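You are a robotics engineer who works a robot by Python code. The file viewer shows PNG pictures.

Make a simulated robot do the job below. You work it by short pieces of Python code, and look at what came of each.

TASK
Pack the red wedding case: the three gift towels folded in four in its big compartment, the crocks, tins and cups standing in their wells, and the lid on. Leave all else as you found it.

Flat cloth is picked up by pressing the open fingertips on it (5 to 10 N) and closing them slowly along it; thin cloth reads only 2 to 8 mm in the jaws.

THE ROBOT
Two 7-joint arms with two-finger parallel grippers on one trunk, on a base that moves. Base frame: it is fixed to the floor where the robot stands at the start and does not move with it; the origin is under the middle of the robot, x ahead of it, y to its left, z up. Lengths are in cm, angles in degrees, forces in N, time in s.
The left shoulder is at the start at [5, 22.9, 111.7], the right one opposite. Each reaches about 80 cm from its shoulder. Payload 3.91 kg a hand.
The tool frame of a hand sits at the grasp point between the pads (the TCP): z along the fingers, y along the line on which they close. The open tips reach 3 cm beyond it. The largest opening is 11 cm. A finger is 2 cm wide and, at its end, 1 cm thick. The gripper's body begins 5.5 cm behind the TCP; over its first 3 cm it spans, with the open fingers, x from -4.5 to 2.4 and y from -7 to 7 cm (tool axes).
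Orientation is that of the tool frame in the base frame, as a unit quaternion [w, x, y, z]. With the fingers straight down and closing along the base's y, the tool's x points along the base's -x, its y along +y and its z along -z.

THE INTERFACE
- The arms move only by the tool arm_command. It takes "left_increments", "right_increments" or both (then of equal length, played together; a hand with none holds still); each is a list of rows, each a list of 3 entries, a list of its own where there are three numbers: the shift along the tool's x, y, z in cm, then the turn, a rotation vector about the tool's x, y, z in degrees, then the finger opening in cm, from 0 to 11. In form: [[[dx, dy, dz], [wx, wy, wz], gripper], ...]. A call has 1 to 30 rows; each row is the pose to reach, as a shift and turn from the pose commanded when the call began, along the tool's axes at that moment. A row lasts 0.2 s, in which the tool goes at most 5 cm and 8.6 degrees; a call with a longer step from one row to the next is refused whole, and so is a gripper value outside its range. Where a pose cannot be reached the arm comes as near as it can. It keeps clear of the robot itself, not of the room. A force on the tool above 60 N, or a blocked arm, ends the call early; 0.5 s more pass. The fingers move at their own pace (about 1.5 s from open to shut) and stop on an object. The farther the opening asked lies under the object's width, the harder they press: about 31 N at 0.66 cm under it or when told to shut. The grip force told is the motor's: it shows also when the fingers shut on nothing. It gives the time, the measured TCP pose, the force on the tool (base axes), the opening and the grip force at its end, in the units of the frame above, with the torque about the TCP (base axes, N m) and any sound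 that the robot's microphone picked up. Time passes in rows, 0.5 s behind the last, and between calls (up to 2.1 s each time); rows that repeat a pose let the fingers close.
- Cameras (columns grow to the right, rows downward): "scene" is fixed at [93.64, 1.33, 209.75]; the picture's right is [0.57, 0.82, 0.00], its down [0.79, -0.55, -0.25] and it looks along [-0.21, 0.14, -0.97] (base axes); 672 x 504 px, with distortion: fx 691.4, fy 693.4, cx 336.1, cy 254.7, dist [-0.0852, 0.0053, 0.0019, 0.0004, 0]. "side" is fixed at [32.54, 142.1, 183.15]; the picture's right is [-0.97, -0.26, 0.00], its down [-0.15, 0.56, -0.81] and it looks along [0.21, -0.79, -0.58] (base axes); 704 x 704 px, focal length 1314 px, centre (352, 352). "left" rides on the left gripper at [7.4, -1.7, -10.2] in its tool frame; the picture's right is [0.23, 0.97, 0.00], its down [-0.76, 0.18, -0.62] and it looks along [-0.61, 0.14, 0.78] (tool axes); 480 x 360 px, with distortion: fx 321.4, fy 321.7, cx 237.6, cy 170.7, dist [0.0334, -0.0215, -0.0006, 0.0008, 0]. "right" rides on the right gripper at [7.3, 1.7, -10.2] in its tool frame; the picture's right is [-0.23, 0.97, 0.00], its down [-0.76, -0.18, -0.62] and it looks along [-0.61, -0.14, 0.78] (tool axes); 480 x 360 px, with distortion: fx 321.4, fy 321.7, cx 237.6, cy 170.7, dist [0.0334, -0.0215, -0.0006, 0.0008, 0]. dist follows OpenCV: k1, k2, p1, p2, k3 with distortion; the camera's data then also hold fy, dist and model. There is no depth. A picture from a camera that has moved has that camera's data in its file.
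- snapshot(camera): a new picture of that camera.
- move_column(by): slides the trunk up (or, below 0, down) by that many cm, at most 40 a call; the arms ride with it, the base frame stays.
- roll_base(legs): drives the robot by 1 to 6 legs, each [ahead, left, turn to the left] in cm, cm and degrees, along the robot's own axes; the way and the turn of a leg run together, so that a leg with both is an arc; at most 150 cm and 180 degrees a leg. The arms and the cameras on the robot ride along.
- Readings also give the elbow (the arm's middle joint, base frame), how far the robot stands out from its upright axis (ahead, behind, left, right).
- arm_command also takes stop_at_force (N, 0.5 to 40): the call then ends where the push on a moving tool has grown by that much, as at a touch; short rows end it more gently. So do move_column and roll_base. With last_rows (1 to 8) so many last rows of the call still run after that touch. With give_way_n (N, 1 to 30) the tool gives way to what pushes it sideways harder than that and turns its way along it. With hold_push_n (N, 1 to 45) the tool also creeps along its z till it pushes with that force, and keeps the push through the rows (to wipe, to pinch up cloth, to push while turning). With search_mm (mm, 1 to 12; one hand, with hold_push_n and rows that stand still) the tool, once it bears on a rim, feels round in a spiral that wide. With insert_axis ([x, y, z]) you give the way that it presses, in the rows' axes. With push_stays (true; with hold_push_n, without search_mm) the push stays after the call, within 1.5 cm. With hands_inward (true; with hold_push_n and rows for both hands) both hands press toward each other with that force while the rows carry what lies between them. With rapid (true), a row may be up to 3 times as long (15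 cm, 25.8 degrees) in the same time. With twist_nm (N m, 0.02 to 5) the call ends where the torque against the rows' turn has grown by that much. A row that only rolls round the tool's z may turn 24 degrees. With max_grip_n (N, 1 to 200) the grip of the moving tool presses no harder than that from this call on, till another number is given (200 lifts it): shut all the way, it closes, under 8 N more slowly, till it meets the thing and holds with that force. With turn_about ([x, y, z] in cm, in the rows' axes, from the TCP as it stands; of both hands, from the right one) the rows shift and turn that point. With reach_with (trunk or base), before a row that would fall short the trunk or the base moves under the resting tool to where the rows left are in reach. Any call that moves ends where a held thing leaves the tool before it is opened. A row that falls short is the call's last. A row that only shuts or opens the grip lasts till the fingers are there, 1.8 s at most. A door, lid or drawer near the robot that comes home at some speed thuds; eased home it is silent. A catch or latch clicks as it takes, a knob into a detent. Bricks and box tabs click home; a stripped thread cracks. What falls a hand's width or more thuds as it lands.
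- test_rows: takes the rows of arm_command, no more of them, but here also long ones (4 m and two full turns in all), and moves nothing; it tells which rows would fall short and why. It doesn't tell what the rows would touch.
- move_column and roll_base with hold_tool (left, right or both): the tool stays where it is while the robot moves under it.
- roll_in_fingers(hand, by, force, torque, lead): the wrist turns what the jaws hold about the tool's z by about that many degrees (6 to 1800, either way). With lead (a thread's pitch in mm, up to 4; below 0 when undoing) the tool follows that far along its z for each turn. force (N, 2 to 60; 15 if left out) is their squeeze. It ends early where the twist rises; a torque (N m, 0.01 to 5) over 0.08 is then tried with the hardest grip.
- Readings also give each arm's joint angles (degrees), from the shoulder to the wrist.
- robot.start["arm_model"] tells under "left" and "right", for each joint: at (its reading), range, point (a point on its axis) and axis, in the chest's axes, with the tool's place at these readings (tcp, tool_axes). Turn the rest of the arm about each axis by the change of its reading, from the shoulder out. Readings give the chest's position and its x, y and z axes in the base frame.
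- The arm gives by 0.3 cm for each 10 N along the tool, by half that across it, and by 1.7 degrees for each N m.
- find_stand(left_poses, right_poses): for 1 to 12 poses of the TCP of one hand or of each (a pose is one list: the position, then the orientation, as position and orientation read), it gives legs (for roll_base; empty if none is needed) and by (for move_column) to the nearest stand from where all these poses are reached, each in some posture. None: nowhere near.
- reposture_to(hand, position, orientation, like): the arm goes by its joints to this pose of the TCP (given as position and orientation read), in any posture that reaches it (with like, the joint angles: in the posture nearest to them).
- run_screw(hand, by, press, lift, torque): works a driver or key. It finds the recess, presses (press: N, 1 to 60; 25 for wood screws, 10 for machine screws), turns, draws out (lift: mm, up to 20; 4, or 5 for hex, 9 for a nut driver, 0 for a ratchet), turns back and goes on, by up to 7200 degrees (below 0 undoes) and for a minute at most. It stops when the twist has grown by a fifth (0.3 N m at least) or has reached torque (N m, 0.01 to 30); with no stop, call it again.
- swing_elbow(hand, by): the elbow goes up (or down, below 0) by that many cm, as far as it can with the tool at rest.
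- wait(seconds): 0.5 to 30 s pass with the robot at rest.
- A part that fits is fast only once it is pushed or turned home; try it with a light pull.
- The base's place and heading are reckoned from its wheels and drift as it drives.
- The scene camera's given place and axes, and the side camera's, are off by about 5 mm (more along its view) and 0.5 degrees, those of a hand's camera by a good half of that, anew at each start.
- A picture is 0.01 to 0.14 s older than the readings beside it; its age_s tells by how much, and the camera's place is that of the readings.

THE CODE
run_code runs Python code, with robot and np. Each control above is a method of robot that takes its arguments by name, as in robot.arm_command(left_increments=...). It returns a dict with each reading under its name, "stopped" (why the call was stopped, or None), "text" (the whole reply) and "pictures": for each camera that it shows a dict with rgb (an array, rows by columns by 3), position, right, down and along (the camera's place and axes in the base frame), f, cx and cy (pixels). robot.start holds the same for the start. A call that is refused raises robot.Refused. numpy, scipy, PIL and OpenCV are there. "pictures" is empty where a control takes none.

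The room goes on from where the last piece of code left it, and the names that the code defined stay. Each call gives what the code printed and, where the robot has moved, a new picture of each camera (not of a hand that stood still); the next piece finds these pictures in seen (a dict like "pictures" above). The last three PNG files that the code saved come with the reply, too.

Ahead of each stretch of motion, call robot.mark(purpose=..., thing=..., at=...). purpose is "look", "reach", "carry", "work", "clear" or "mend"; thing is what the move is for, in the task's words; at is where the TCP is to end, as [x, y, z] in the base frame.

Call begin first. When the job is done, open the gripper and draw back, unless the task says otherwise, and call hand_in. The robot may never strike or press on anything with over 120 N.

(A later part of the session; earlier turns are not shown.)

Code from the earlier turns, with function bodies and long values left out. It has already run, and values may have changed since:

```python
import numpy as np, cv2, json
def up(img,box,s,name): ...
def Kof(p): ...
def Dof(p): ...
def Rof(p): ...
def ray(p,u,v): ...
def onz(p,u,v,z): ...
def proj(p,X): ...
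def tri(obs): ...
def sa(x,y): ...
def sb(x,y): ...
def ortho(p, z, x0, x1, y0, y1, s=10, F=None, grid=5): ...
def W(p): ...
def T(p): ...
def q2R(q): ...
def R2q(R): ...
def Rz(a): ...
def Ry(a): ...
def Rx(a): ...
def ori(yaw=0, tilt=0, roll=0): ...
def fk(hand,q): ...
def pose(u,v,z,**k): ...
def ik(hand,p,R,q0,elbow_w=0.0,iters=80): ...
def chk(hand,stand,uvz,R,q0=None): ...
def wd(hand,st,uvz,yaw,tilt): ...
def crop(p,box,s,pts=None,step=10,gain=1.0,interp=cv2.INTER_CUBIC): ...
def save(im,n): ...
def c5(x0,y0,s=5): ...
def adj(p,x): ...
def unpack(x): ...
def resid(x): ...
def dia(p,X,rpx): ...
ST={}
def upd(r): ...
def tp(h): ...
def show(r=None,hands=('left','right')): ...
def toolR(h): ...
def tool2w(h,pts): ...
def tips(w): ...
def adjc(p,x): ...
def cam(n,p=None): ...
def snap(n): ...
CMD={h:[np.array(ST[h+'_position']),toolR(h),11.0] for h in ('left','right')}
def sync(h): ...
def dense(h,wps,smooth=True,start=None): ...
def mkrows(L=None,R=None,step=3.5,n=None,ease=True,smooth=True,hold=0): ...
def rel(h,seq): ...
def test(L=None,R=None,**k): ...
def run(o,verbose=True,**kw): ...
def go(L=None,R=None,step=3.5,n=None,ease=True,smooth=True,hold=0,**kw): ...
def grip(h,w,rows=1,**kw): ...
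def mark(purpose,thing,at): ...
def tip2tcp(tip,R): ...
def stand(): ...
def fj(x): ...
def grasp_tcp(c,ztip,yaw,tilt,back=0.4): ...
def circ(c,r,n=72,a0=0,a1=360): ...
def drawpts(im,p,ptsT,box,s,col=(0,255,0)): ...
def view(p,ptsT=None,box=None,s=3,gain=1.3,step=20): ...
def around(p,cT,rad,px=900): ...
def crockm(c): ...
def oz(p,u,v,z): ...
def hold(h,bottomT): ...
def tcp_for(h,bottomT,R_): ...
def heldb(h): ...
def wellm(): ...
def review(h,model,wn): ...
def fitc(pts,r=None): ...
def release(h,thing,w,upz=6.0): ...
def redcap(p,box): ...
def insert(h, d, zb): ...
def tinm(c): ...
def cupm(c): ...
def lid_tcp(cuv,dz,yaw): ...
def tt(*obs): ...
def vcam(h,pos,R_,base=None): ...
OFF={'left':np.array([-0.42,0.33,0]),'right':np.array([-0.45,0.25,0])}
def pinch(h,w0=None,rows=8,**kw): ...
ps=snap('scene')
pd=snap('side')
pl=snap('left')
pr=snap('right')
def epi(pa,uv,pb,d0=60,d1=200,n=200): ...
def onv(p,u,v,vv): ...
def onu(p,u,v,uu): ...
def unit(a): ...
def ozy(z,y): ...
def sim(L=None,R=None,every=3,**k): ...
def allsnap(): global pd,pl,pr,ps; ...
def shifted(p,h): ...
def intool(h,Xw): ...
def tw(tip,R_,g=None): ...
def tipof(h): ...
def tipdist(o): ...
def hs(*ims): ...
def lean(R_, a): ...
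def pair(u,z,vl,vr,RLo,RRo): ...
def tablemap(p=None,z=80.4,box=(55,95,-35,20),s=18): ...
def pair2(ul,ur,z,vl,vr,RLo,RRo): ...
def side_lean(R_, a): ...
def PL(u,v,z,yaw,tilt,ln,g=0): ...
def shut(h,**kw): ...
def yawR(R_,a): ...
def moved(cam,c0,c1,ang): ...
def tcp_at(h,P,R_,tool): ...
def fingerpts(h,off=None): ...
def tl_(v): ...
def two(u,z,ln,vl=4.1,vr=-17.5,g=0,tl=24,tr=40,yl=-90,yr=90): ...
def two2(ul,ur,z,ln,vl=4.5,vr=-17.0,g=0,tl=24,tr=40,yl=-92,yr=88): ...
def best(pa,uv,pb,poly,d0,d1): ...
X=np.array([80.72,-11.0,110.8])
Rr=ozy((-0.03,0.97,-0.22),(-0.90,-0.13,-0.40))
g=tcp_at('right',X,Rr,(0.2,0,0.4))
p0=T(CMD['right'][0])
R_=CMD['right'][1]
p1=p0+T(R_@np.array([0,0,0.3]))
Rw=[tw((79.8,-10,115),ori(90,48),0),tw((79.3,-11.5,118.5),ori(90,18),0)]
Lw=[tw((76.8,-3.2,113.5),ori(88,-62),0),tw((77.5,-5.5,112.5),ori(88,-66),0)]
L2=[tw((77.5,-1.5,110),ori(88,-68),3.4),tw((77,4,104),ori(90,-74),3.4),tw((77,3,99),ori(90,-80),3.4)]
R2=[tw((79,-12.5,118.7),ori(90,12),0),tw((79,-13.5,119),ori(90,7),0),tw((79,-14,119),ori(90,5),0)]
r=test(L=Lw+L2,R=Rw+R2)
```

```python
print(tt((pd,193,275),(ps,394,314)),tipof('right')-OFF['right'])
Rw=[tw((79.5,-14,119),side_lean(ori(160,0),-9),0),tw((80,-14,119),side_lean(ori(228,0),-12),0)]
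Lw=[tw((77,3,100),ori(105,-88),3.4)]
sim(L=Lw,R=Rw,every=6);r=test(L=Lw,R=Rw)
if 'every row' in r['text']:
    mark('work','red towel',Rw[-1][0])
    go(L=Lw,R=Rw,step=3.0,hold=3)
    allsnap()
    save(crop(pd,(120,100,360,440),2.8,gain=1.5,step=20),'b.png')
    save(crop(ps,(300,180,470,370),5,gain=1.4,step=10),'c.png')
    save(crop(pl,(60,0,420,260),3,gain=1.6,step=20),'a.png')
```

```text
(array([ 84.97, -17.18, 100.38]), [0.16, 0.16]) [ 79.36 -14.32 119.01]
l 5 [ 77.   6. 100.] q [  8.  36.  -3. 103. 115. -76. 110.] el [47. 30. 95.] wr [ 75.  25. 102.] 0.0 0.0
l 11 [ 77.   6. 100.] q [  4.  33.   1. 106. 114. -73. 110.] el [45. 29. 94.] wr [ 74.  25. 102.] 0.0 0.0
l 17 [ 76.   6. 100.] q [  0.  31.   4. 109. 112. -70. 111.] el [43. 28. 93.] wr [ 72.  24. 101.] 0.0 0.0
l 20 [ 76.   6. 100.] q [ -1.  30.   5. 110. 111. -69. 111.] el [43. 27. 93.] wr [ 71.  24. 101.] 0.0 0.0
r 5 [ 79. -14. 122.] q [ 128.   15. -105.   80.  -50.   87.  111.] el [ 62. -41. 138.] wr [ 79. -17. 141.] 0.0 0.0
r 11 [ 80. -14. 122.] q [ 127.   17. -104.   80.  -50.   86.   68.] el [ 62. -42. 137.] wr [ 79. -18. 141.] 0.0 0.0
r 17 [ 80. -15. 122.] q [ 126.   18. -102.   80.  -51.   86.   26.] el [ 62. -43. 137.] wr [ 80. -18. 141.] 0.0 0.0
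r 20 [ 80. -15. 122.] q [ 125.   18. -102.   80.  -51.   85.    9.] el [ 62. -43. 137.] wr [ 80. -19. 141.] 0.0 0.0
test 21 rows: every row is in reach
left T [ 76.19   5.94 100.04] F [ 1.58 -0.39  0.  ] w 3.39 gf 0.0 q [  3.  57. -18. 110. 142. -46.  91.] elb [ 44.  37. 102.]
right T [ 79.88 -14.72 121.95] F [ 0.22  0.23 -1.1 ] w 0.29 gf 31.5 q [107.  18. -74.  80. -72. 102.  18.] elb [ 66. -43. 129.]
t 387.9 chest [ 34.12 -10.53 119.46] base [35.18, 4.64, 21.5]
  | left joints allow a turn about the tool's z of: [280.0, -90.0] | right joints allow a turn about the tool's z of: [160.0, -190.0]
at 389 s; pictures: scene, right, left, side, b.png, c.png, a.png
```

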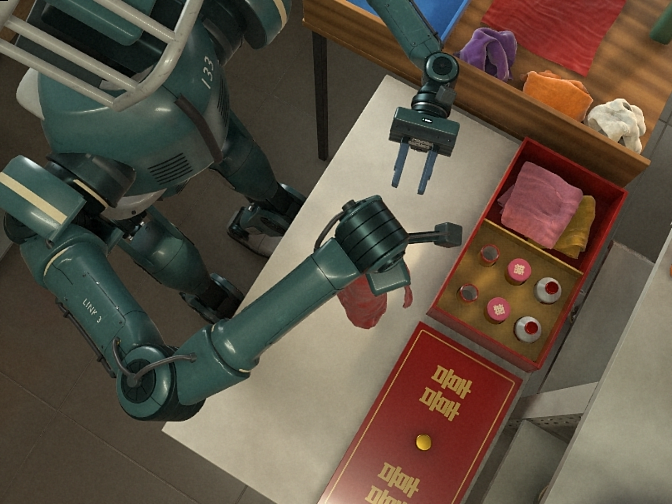

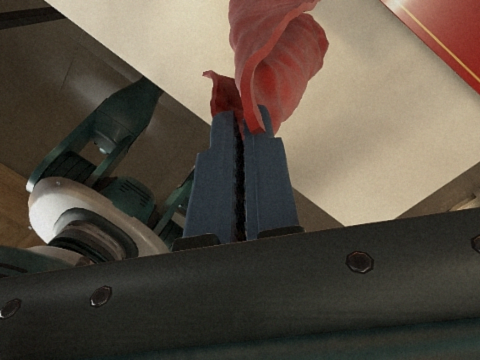

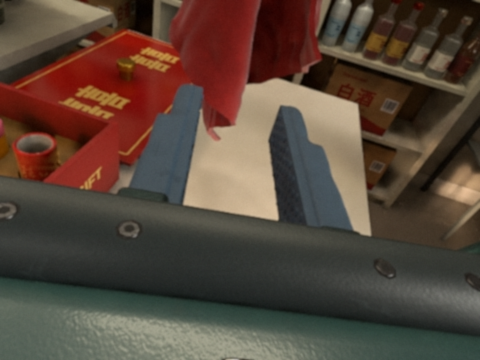

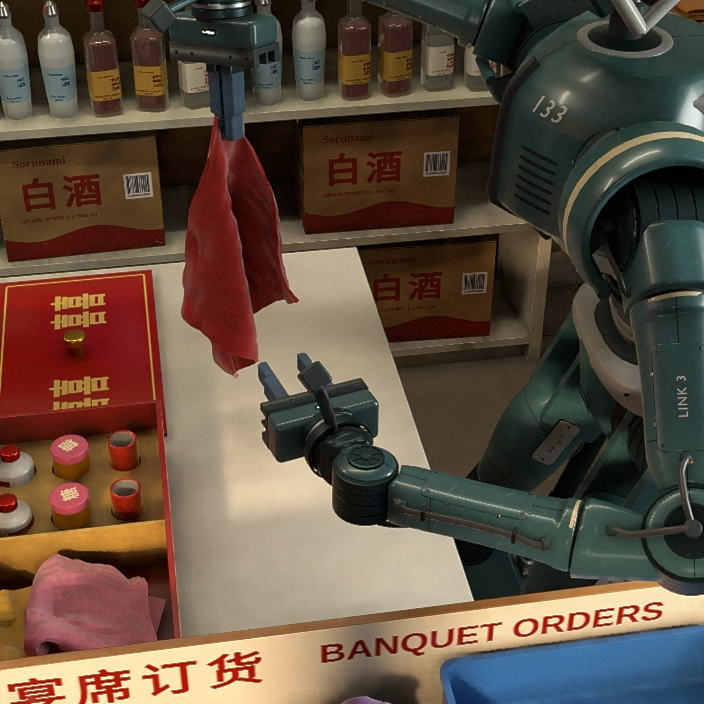

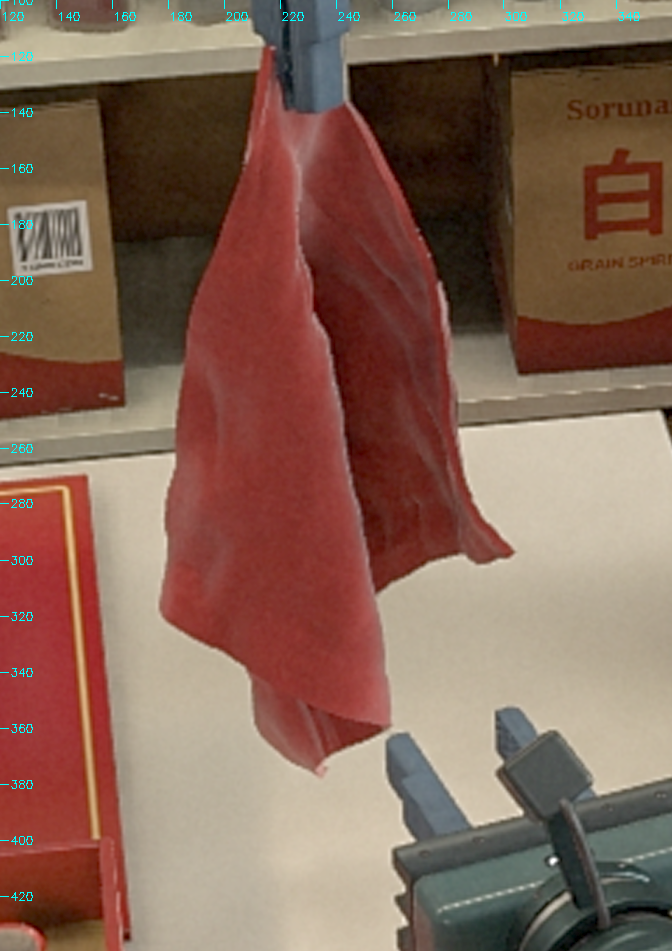

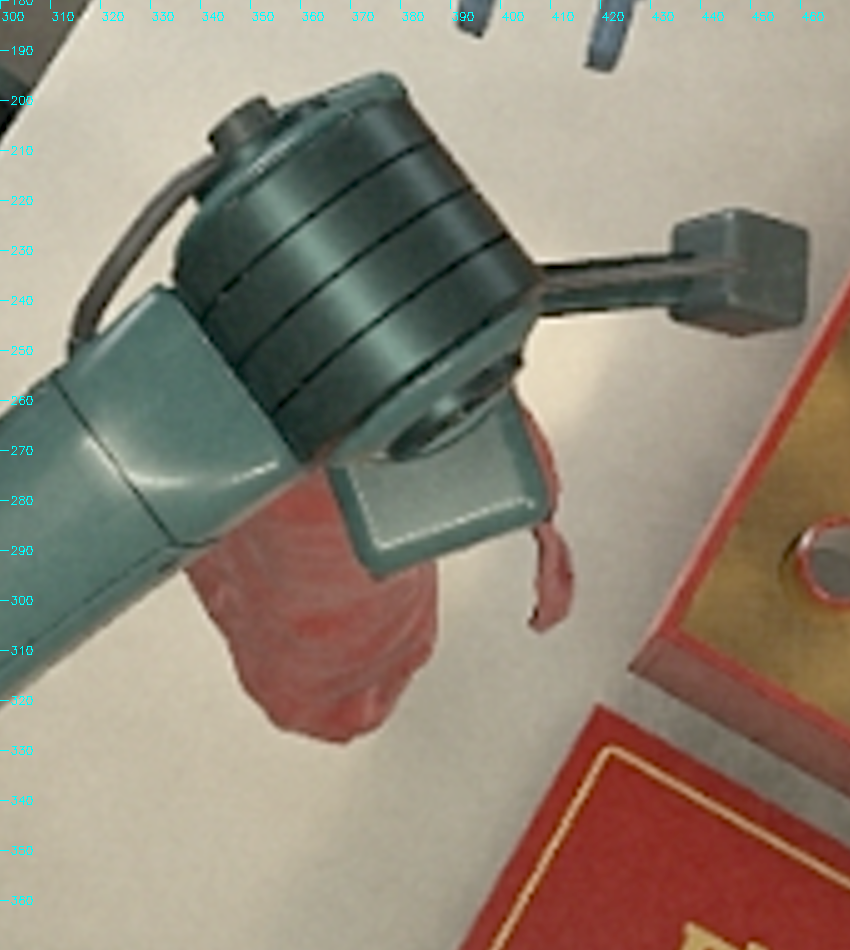

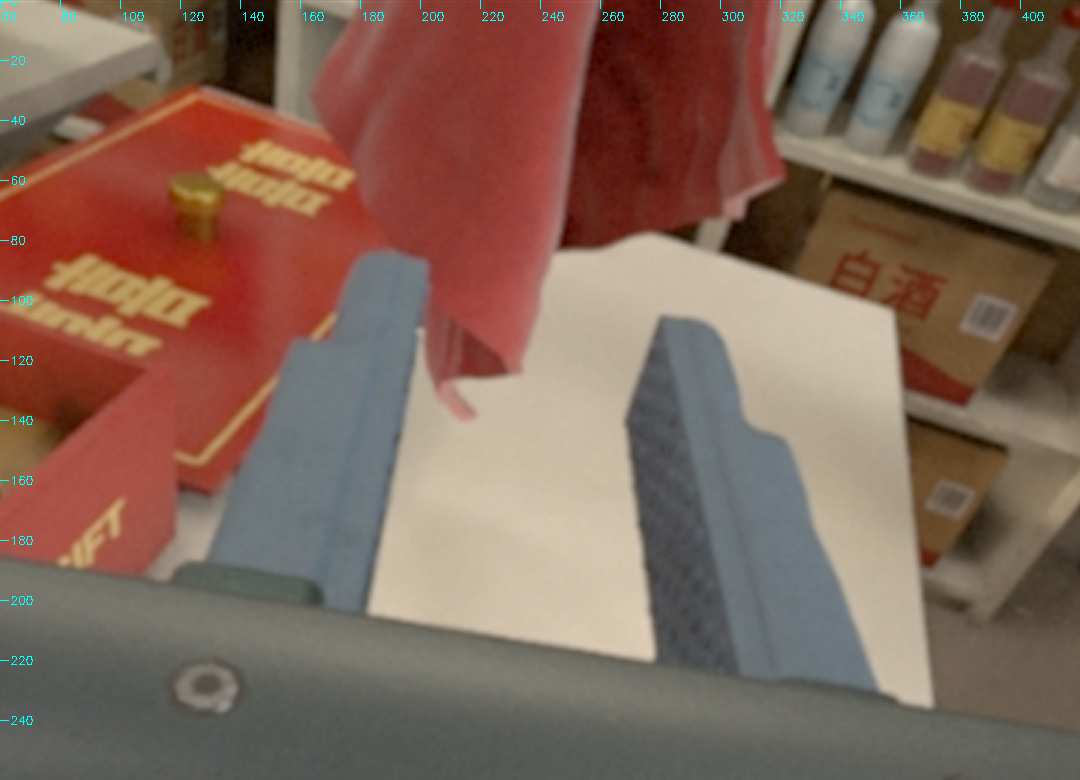

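```python
allsnap()
ql=shifted(pl,'left');qr=shifted(pr,'right')
save(hs(crop(pl,(240,0,340,100),7,gain=1.8,step=10),crop(pd,(240,230,320,330),7,gain=1.7,step=10),crop(pr,(185,45,265,145),7,gain=1.9,step=10)),'a.png')
```

```text
at 389 s; pictures: a.png
```

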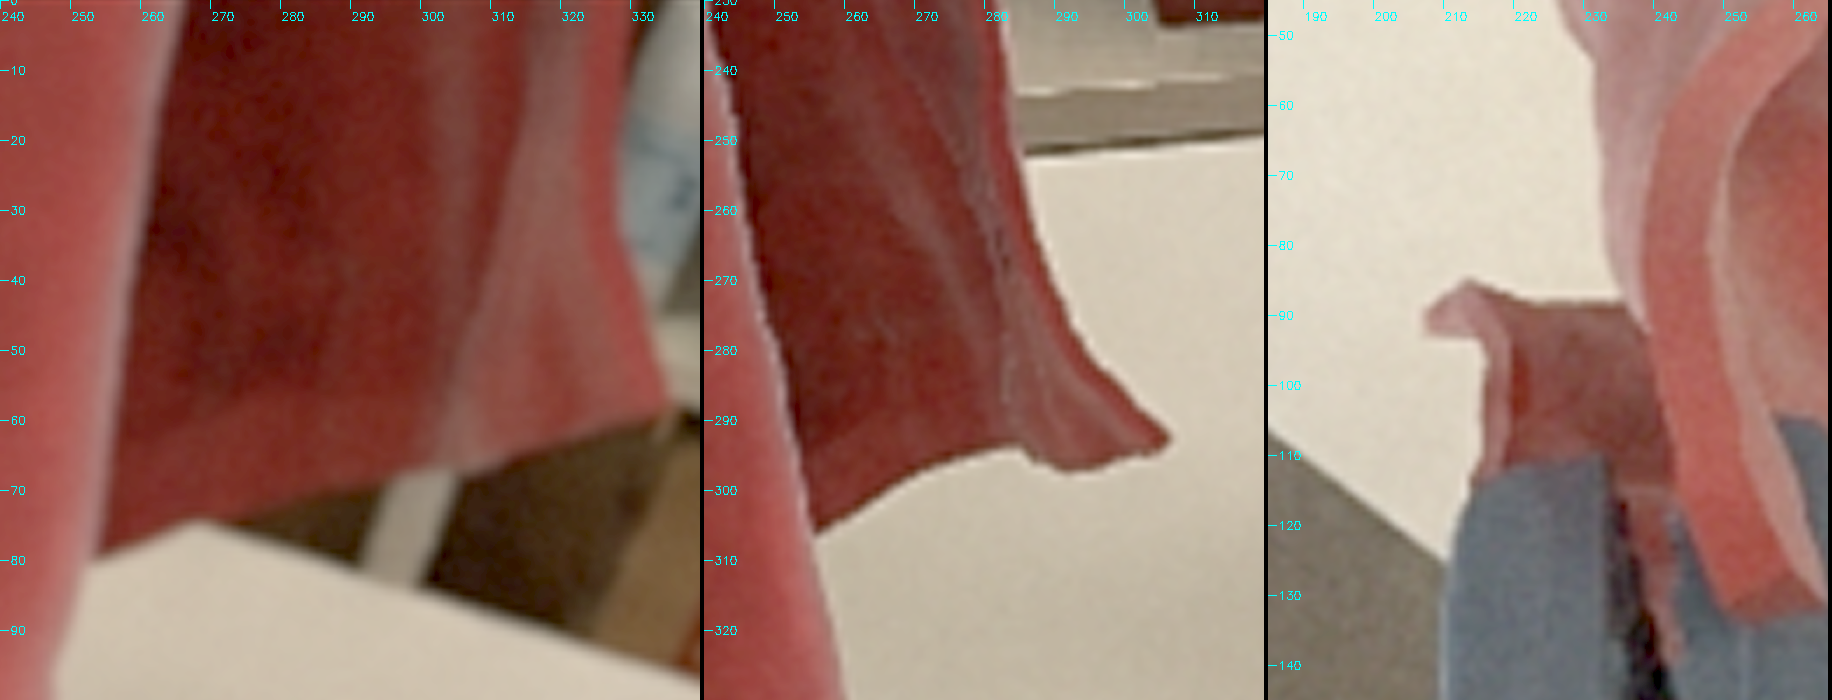

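```python
print(tt((ql,335,58),(pd,306,292),(qr,208,91)))
print(tt((ql,335,58),(qr,208,91)),tt((pd,306,292),(qr,208,91)))
print('low1',tt((ql,305,67),(pd,285,294)),tt((pd,291,297),(qr,214,85)))
for uv in [(320,62),(305,67),(285,70),(265,75)]: print(uv,best(ql,uv,pd,[(306,292),(292,297),(285,294),(270,297),(256,306)],15,50))
for uv in [(330,45),(326,30),(326,10)]: print(uv,best(ql,uv,pd,[(306,292),(293,278),(286,260),(282,240)],15,50))
```

```text
(array([ 72.46, -11.6 ,  99.75]), [0.47, 0.49, 0.1])
(array([ 72.61, -11.5 ,  99.54]), [0.23, 0.23]) (array([ 72.34, -11.54, 100.08]), [0.23, 0.23])
low1 (array([ 74.25, -17.87,  95.94]), [0.38, 0.38]) (array([ 73.67, -11.64,  99.74]), [0.25, 0.25])
(320, 62) (array([ 73.61, -14.5 ,  97.84]), np.float64(0.0))
(305, 67) (array([ 74.61, -18.28,  95.7 ]), np.float64(0.0))
(285, 70) (array([ 76.5 , -19.18,  94.4 ]), np.float64(0.0))
(265, 75) (array([ 78.4 , -18.62,  93.39]), np.float64(9.9))
(330, 45) (array([ 72.94, -20.33,  97.93]), np.float64(0.0))
(326, 30) (array([ 73.88, -20.68,  99.08]), np.float64(4.6))
(326, 10) (array([ 74.72, -16.5 , 101.56]), np.float64(8.0))
at 389 s; pictures: none, as the robot has not moved
```

```python
Y=np.array([73.2,-11.2,99.8])
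Rl=ori(101,-88)
g=tcp_at('left',Y,Rl,(-0.3,0,0.4))
Lw=[(g-5.0*T(Rl[:,2]),Rl,4.2)]
r=test(L=Lw+[(g,Rl,4.2)])
if 'every row' in r['text']:
    mark('reach','red towel',g)
    go(L=Lw,step=2.6)
    allsnap()
    ql=shifted(pl,'left');qr=shifted(pr,'right')
    save(hs(crop(pl,(160,10,340,150),5,gain=1.8,step=10),crop(pd,(240,240,340,380),5,gain=1.7,step=10),crop(pr,(175,20,275,160),5,gain=1.9,step=10)),'a.png')
```

```text
test 6 rows: every row is in reach
left T [ 71.62  -5.6  100.36] F [ 1.45 -0.44  0.1 ] w 4.29 gf 0.1 q [ 12.  50. -37. 121. 125. -30. 103.] elb [ 47.  35. 100.]
t 391.1 chest [ 34.12 -10.51 119.46] base [35.18, 4.64, 21.5]
  | left joints allow a turn about the tool's z of: [290.0, -100.0]
at 392 s; pictures: scene, left, side, a.png
```

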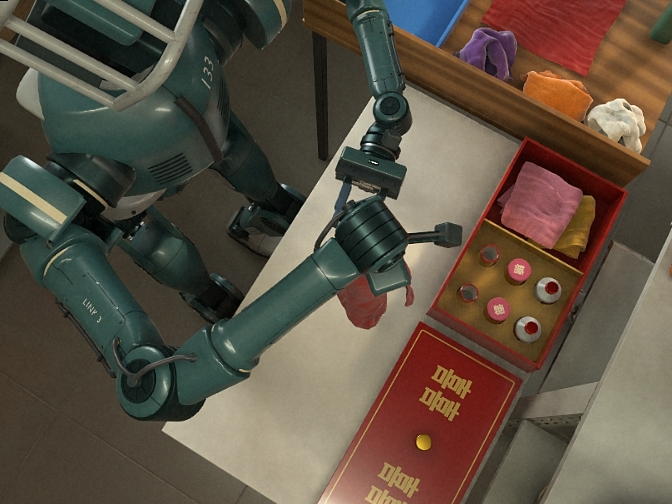

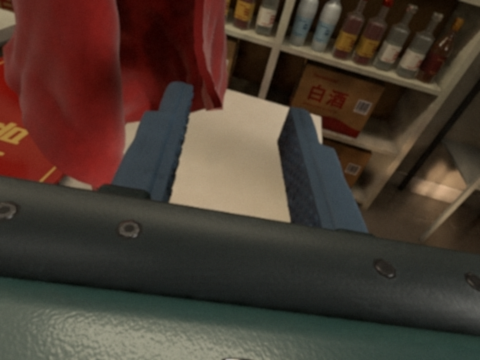

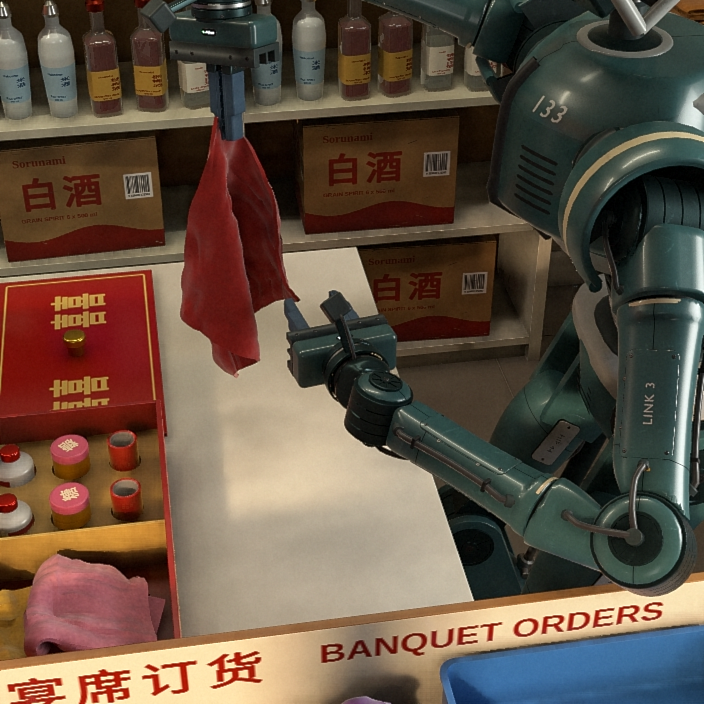

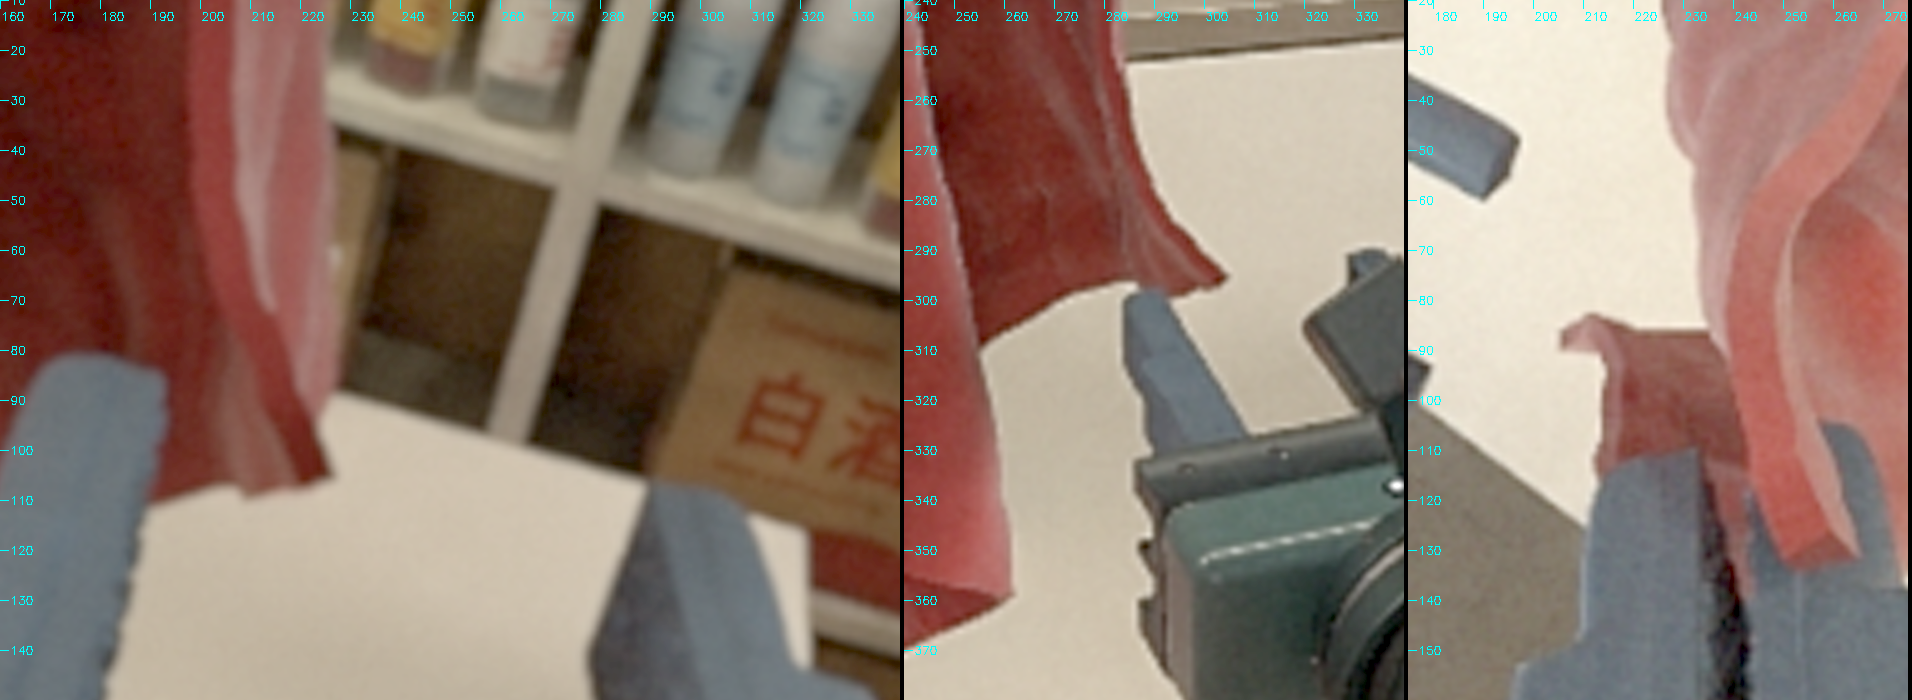

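```python
Y1,res=tt((ql,225,106),(qr,206,88));Y2,res2=tt((ql,225,106),(pd,304,296));Y3,res3=tt((ql,208,109),(qr,211,83))
print(Y1,res,intool('left',Y1));print(Y2,res2,intool('left',Y2));print(Y3,res3,intool('left',Y3))
# check of the right camera against the left finger tip
print(proj(qr,W(fingerpts('left')[[0,2]])).round(0))
ti=intool('left',Y1)
p0=T(CMD['left'][0]);R_=CMD['left'][1]
d=np.array([ti[0]+0.2,ti[1]-0.7,ti[2]-0.6]);print(d)
if abs(d[0])<1.5 and abs(d[1])<2.5 and 3.5<d[2]<7:
    go(L=[(tl_((d[0],d[1],d[2]*0.4)),R_,4.2),(tl_(d),R_,3.8)],step=1.6)
    allsnap()
    save(hs(crop(pl,(160,40,340,200),5,gain=1.8,step=10),crop(pr,(165,20,275,180),5,gain=1.9,step=10)),'a.png')
```

```text
[ 73.04 -10.98  99.5 ] [0.53, 0.53] [-0.71 -0.02  5.17]
[ 72.97  -7.99 101.42] [0.51, 0.51] [ 1.12 -0.53  2.17]
[ 73.78 -11.04  99.06] [0.67, 0.67] [-1.14 -0.74  5.38]
[[196.  54.]
 [191.  59.]]
[-0.51 -0.72  4.57]
STOPPED: stopped in row 4 (left hand): the arm was blocked (forearm on something outside); the commanded pose is now the measured one
left T [73.02 -7.65 99.38] F [ 1.41 -0.76  0.1 ] w 3.87 gf 0.0 q [ 21.  49. -46. 118. 126. -26. 102.] elb [ 50.  34. 100.]
t 393.8 chest [ 34.08 -10.51 119.37] base [35.13, 4.67, 21.6]
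  | left joints allow a turn about the tool's z of: [290.0, -100.0] | the left forearm leant on something, up to 57 N | hardest press of base, trunk or arm so far: 54 N | stopped in row 4 (left hand): the arm was blocked (forearm on something outside); the commanded pose is now the measured one
at 394 s; hardest press of base, trunk or arm so far: 54 N; pictures: scene, left, side, a.png
```

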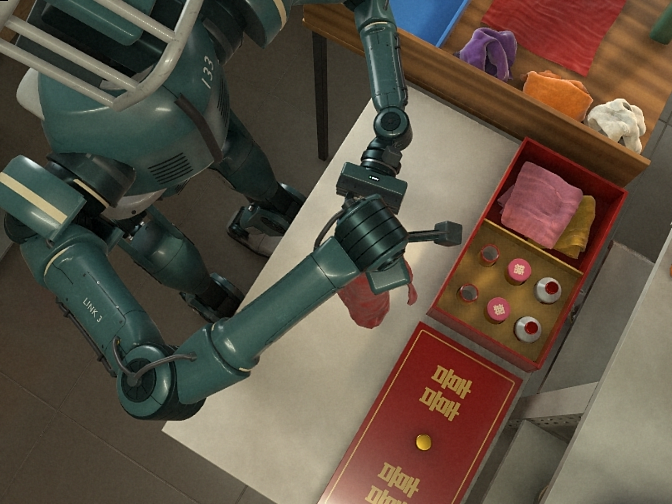

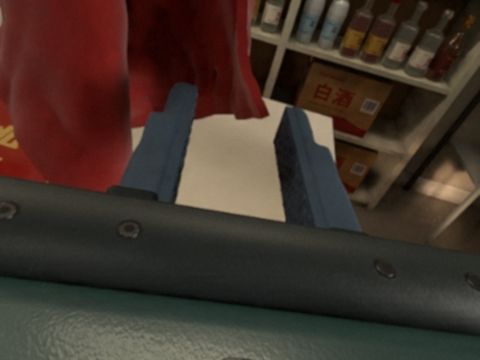

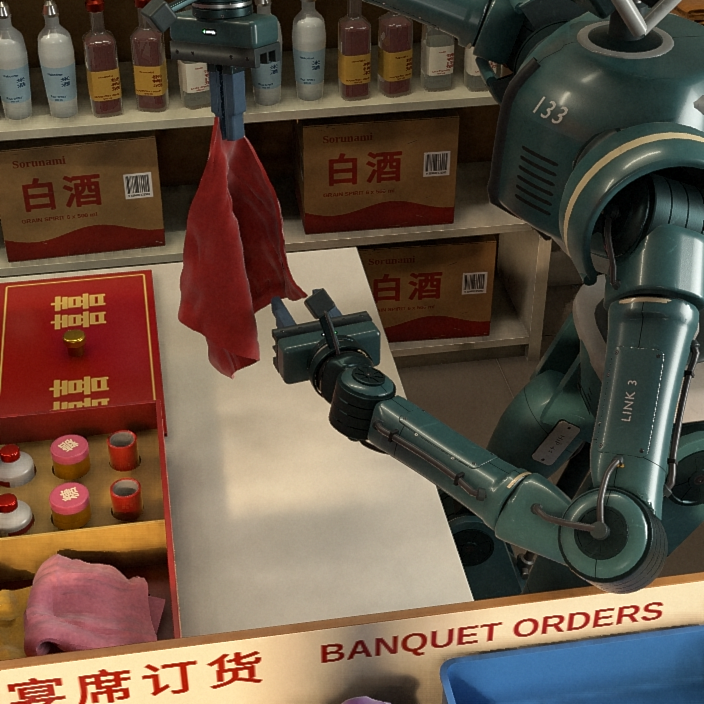

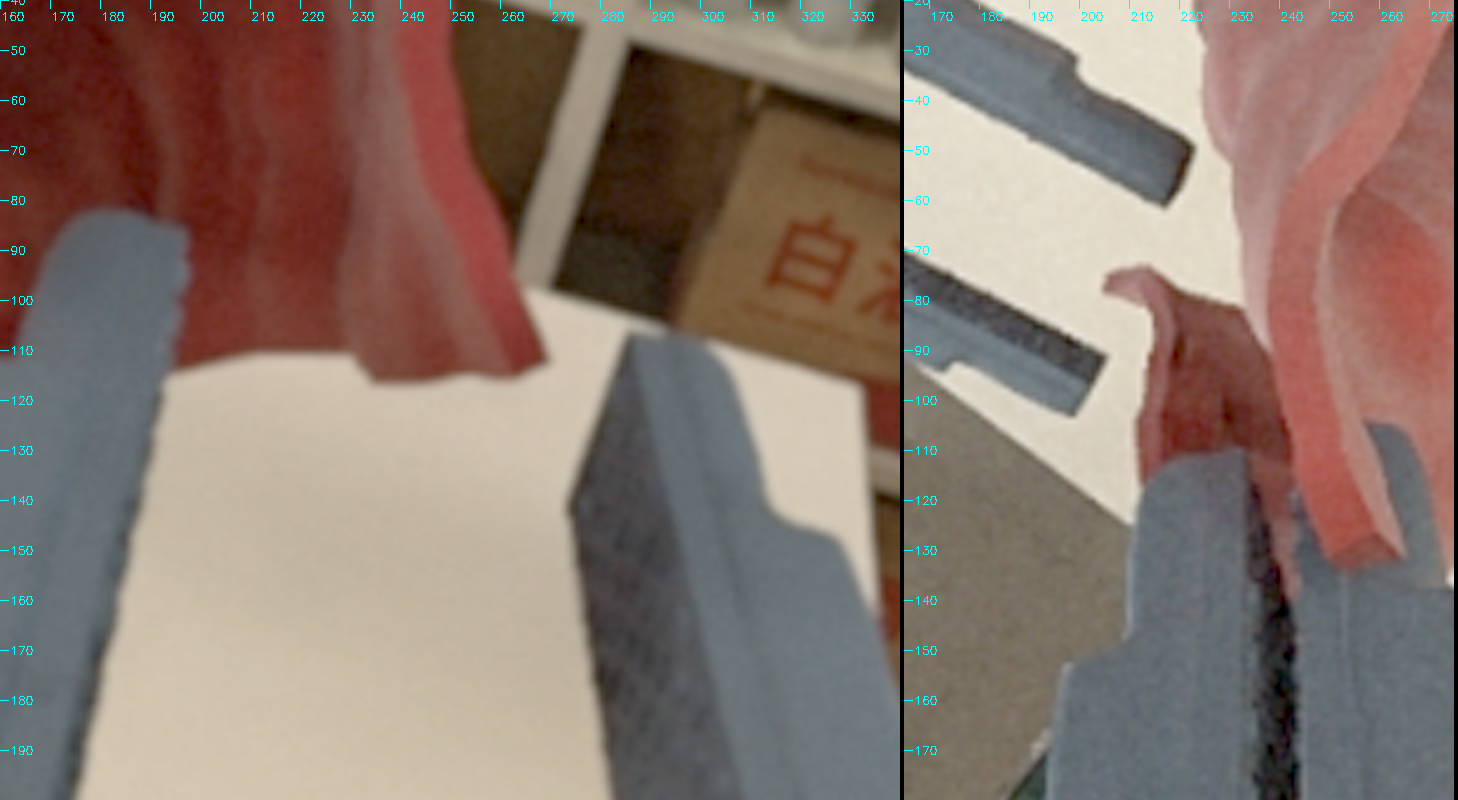

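```python
mark('mend','left elbow',tp('left'))
r=upd(robot.swing_elbow(hand='left',by=12));sync('left');show(r)
print([l for l in r['text'].split('\n') if not l.startswith(('left_','right_'))])
allsnap()
ql=shifted(pl,'left');qr=shifted(pr,'right')
save(hs(crop(pl,(160,40,340,200),5,gain=1.8,step=10),crop(pr,(165,20,275,180),5,gain=1.9,step=10)),'a.png')
save(hs(crop(ps,(290,0,672,200),2.4,step=0),crop(pd,(300,520,704,704),2.4,step=0)),'b.png')
```

```text
left T [73.04 -7.65 99.39] F [ 1.31 -0.49 -0.5 ] w 3.87 gf 0.1 q [ 39.  56. -69. 118. 161. -18.  73.] elb [ 54.  36. 105.]
right T [ 79.83 -14.61 121.97] F [-0.05  0.13 -1.2 ] w 0.29 gf 30.6 q [107.  18. -74.  80. -72. 102.  18.] elb [ 66. -43. 128.]
t 396.1 chest [ 34.07 -10.49 119.37] base [35.13, 4.66, 21.6]
['time_s: 396.1', 'left hand out of reach, approached as far as the arm can: row 1', 'trunk travel left (down, up): [-41.4, 8.9]', 'robot x, y, heading: [35.13, 4.66, 21.6]', 'stands out: [54.0, 30.0, 54.0, 37.0]', 'chest position: [35.35, 4.61, 119.37]', 'chest axes: [[0.9283, 0.3719, 0.0], [-0.3719, 0.9283, -0.0001], [-0.0001, 0.0001, 1.0]]', 'hardest press of base, trunk or arm so far: 54 N', 'stops so far: 2']
at 397 s; hardest press of base, trunk or arm so far: 54 N; pictures: scene, side, a.png, b.png
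```

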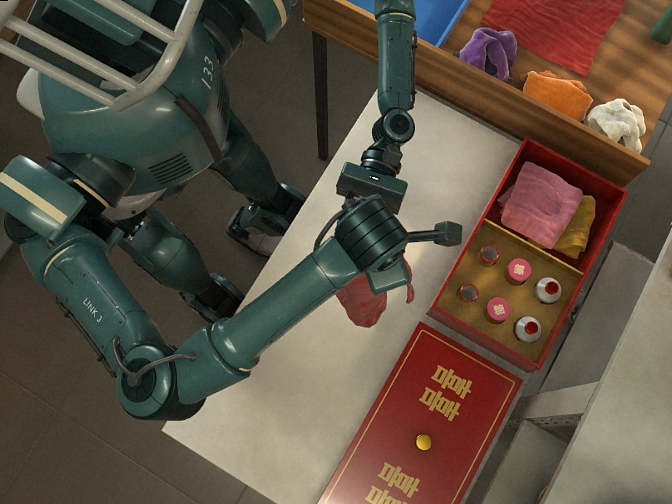

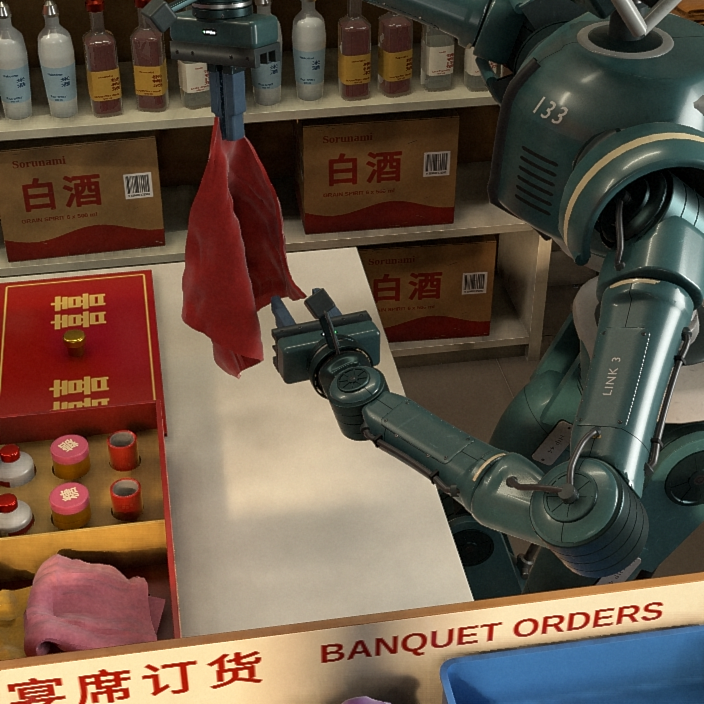

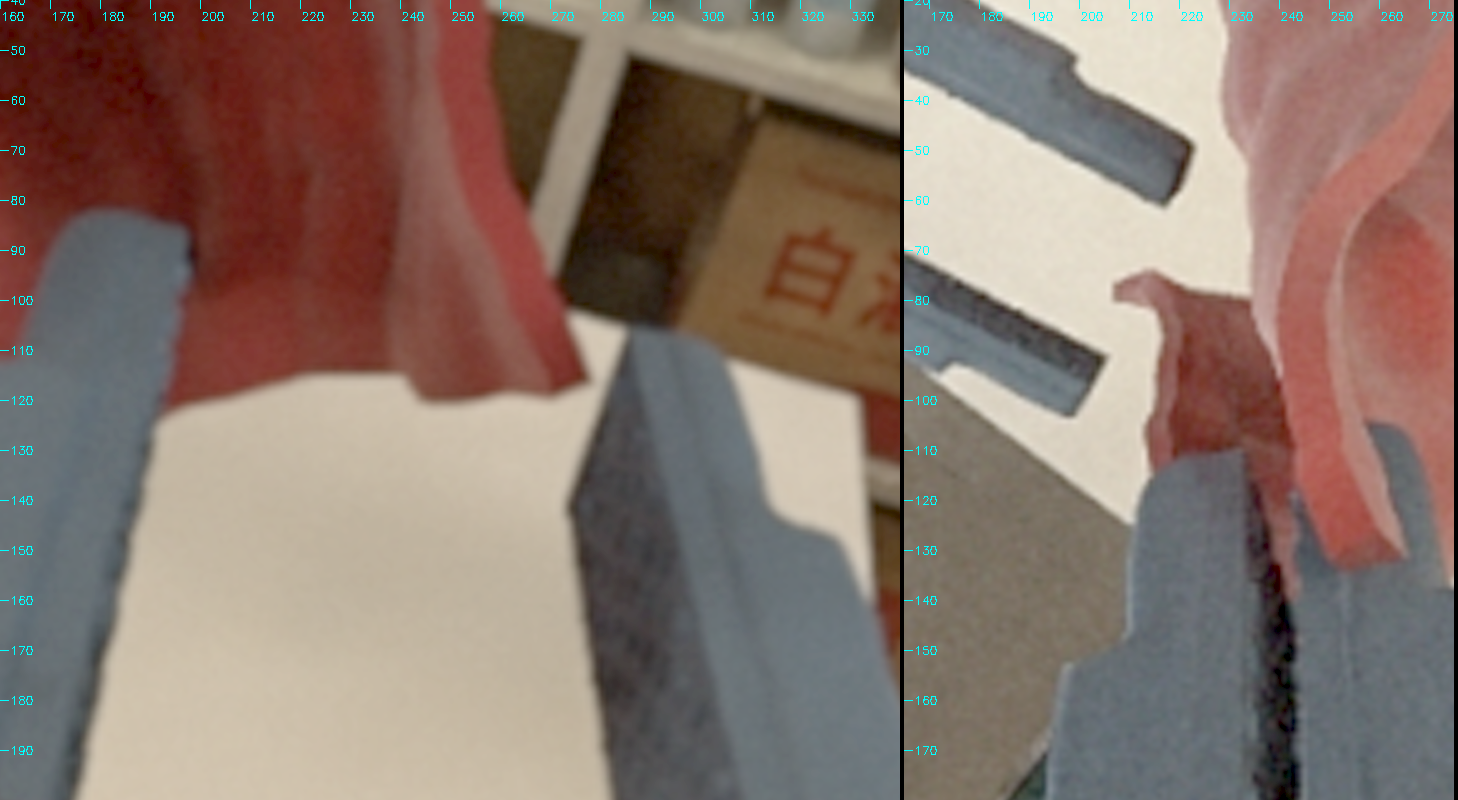

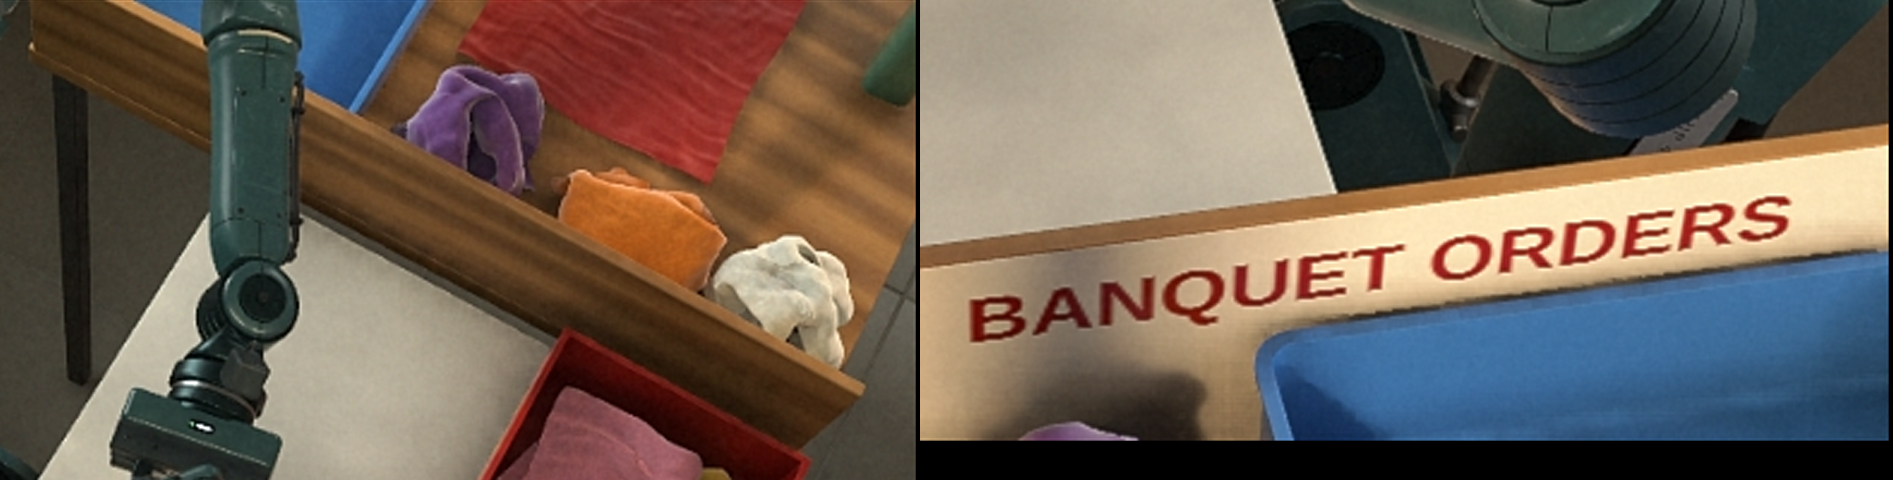

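```python
allsnap()
import inspect
print(ST.keys())
```

```text
dict_keys(['stopped', 'text', 'time_s', 'left_position', 'left_orientation', 'left_force', 'left_wrist_torque', 'left_grip_width', 'left_finger_force', 'left_joint angles', 'left_elbow', 'right_position', 'right_orientation', 'right_force', 'right_wrist_torque', 'right_grip_width', 'right_finger_force', 'right_joint angles', 'right_elbow', 'trunk travel left (down, up)', 'robot x, y, heading', 'stands out', 'chest position', 'chest axes', 'stops so far', 'stopped in leg 1', "left joints allow a turn about the tool's z of", "right joints allow a turn about the tool's z of", 'left_mean force', 'right_mean force', 'stopped in row 5 (right hand)', 'stopped in row 7 (left hand)', 'stopped in row 4 (left hand)', 'stopped in row 6 (left hand)', 'stopped in row 3 (left hand)', 'the left forearm leant on something, up to 57 N', 'hardest press of base, trunk or arm so far', 'left hand out of reach, approached as far as the arm can'])
at 398 s; hardest press of base, trunk or arm so far: 54 N; pictures: none, as the robot has not moved
```

```python
save(hs(crop(pl,(120,20,400,300),3,gain=1.3,step=20),crop(pr,(100,0,380,280),3,gain=1.3,step=20)),'a.png')
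save(hs(ps['rgb'],pd['rgb']),'b.png')
print(tp('left'),tp('right'),tipof('left'),tipof('right'))
print(ST['left_force'],ST['left_elbow'],T(np.array(ST['left_elbow'])))
```

```text
[73.04 -7.65 99.39] [ 79.83 -14.61 121.97] [ 73.63 -10.59  99.27] [ 79.85 -13.98 119.04]
[1.4, 0.1, -0.5] [33.8, 55.2, 105.09] [ 53.68  36.17 105.09]
at 398 s; hardest press of base, trunk or arm so far: 54 N; pictures: a.png, b.png
```

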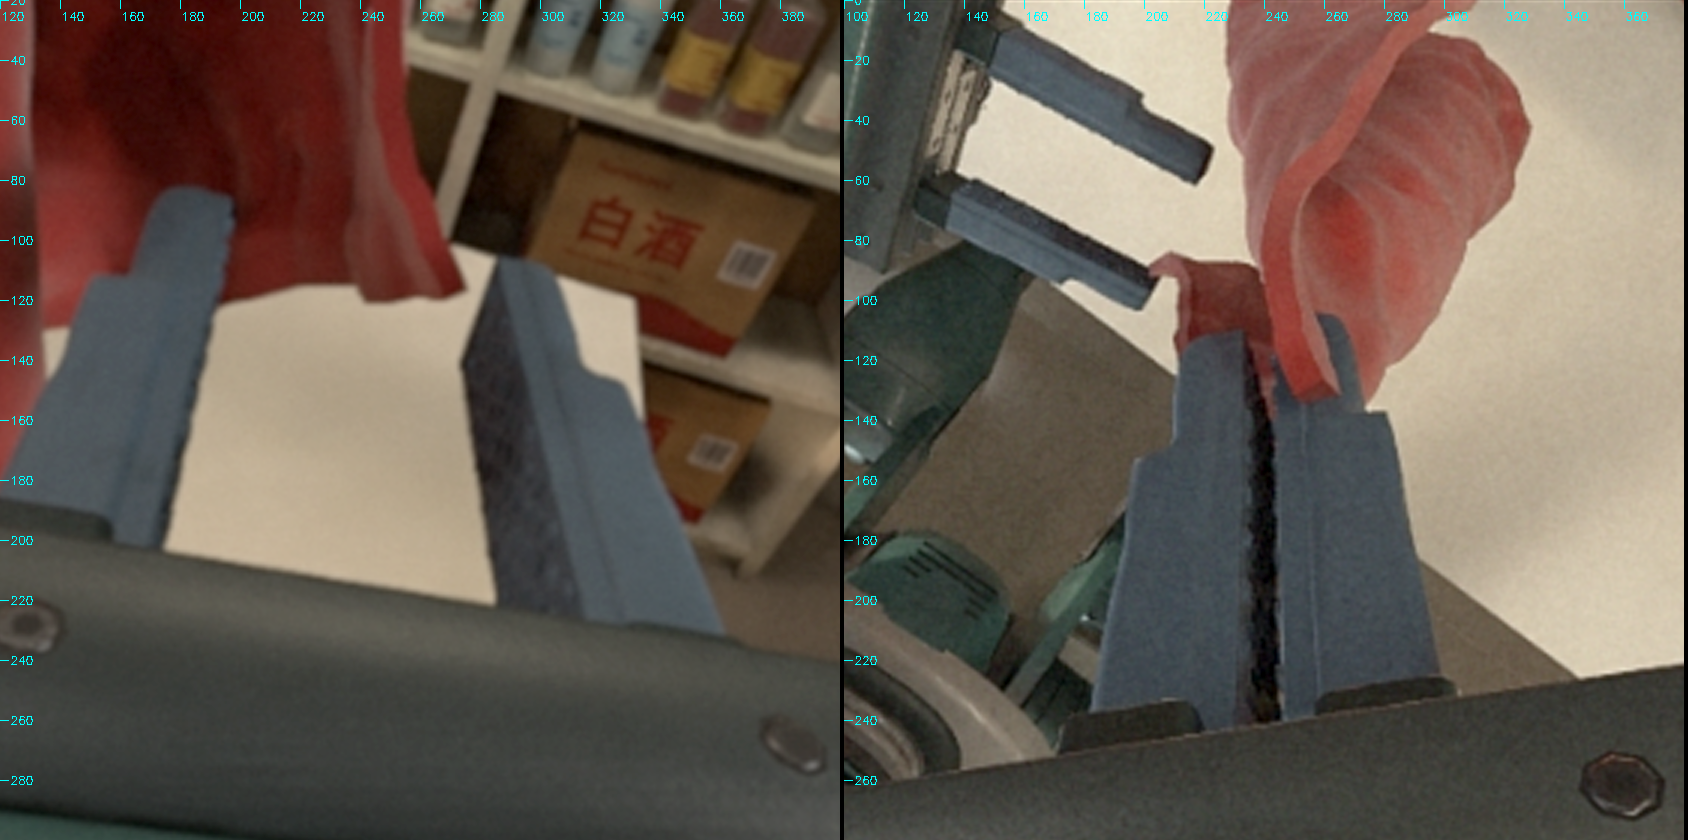

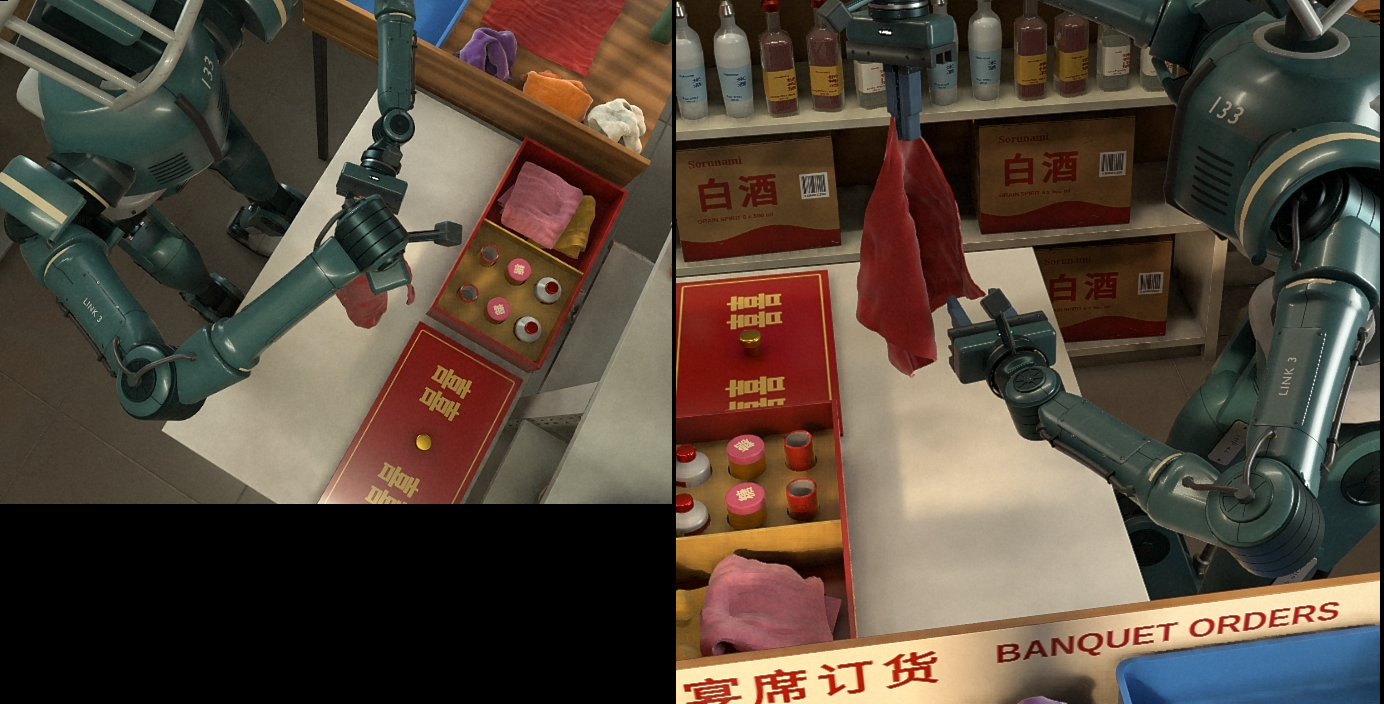

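```python
save(hs(crop(pd,(250,250,350,350),8,gain=1.3),crop(pr,(170,50,270,150),8,gain=1.3)),'a.png')
for obs in ([(pl,275,116),(pr,203,88)],[(pl,275,116),(pd,306,297)],[(pr,203,88),(pd,306,297)]):
    X,res=tt(*obs);print(X.round(2),res,(toolR('left').T@(W(X)-np.array(ST['left_position']))).round(2))
print(proj(pr,W(fingerpts('left',np.zeros(3)))).round(0))
print(proj(pl,W(fingerpts('left',np.zeros(3)))).round(0))
print(proj(pd,W(fingerpts('left',np.zeros(3)))).round(0))
```

```text
[ 71.93 -10.51  99.8 ] [0.02, 0.02] [0.51 1.65 2.57]
[ 71.75 -14.36  97.66] [0.03, 0.03] [-1.48  2.58  6.39]
[ 72.19 -10.52 100.22] [0.1, 0.1] [0.93 1.4  2.61]
[[222.  55.]
 [204.  46.]
 [219.  60.]
 [200.  50.]
 [222.  50.]
 [204.  41.]
 [226.  46.]
 [208.  37.]
 [209.  88.]
 [192.  80.]
 [205.  94.]
 [187.  85.]
 [202. 102.]
 [184.  93.]
 [206.  95.]
 [189.  88.]]
[[193. 124.]
 [188. 148.]
 [199.  85.]
 [194. 107.]
 [176.  80.]
 [168. 101.]
 [172. 120.]
 [164. 144.]
 [271. 139.]
 [275. 164.]
 [284. 103.]
 [289. 126.]
 [305. 107.]
 [312. 131.]
 [290. 143.]
 [296. 168.]]
[[279. 315.]
 [285. 323.]
 [278. 300.]
 [284. 309.]
 [270. 302.]
 [275. 310.]
 [271. 317.]
 [276. 325.]
 [311. 308.]
 [316. 317.]
 [310. 294.]
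 [316. 302.]
 [318. 292.]
 [324. 300.]
 [319. 307.]
 [324. 315.]]
at 398 s; hardest press of base, trunk or arm so far: 54 N; pictures: a.png
```

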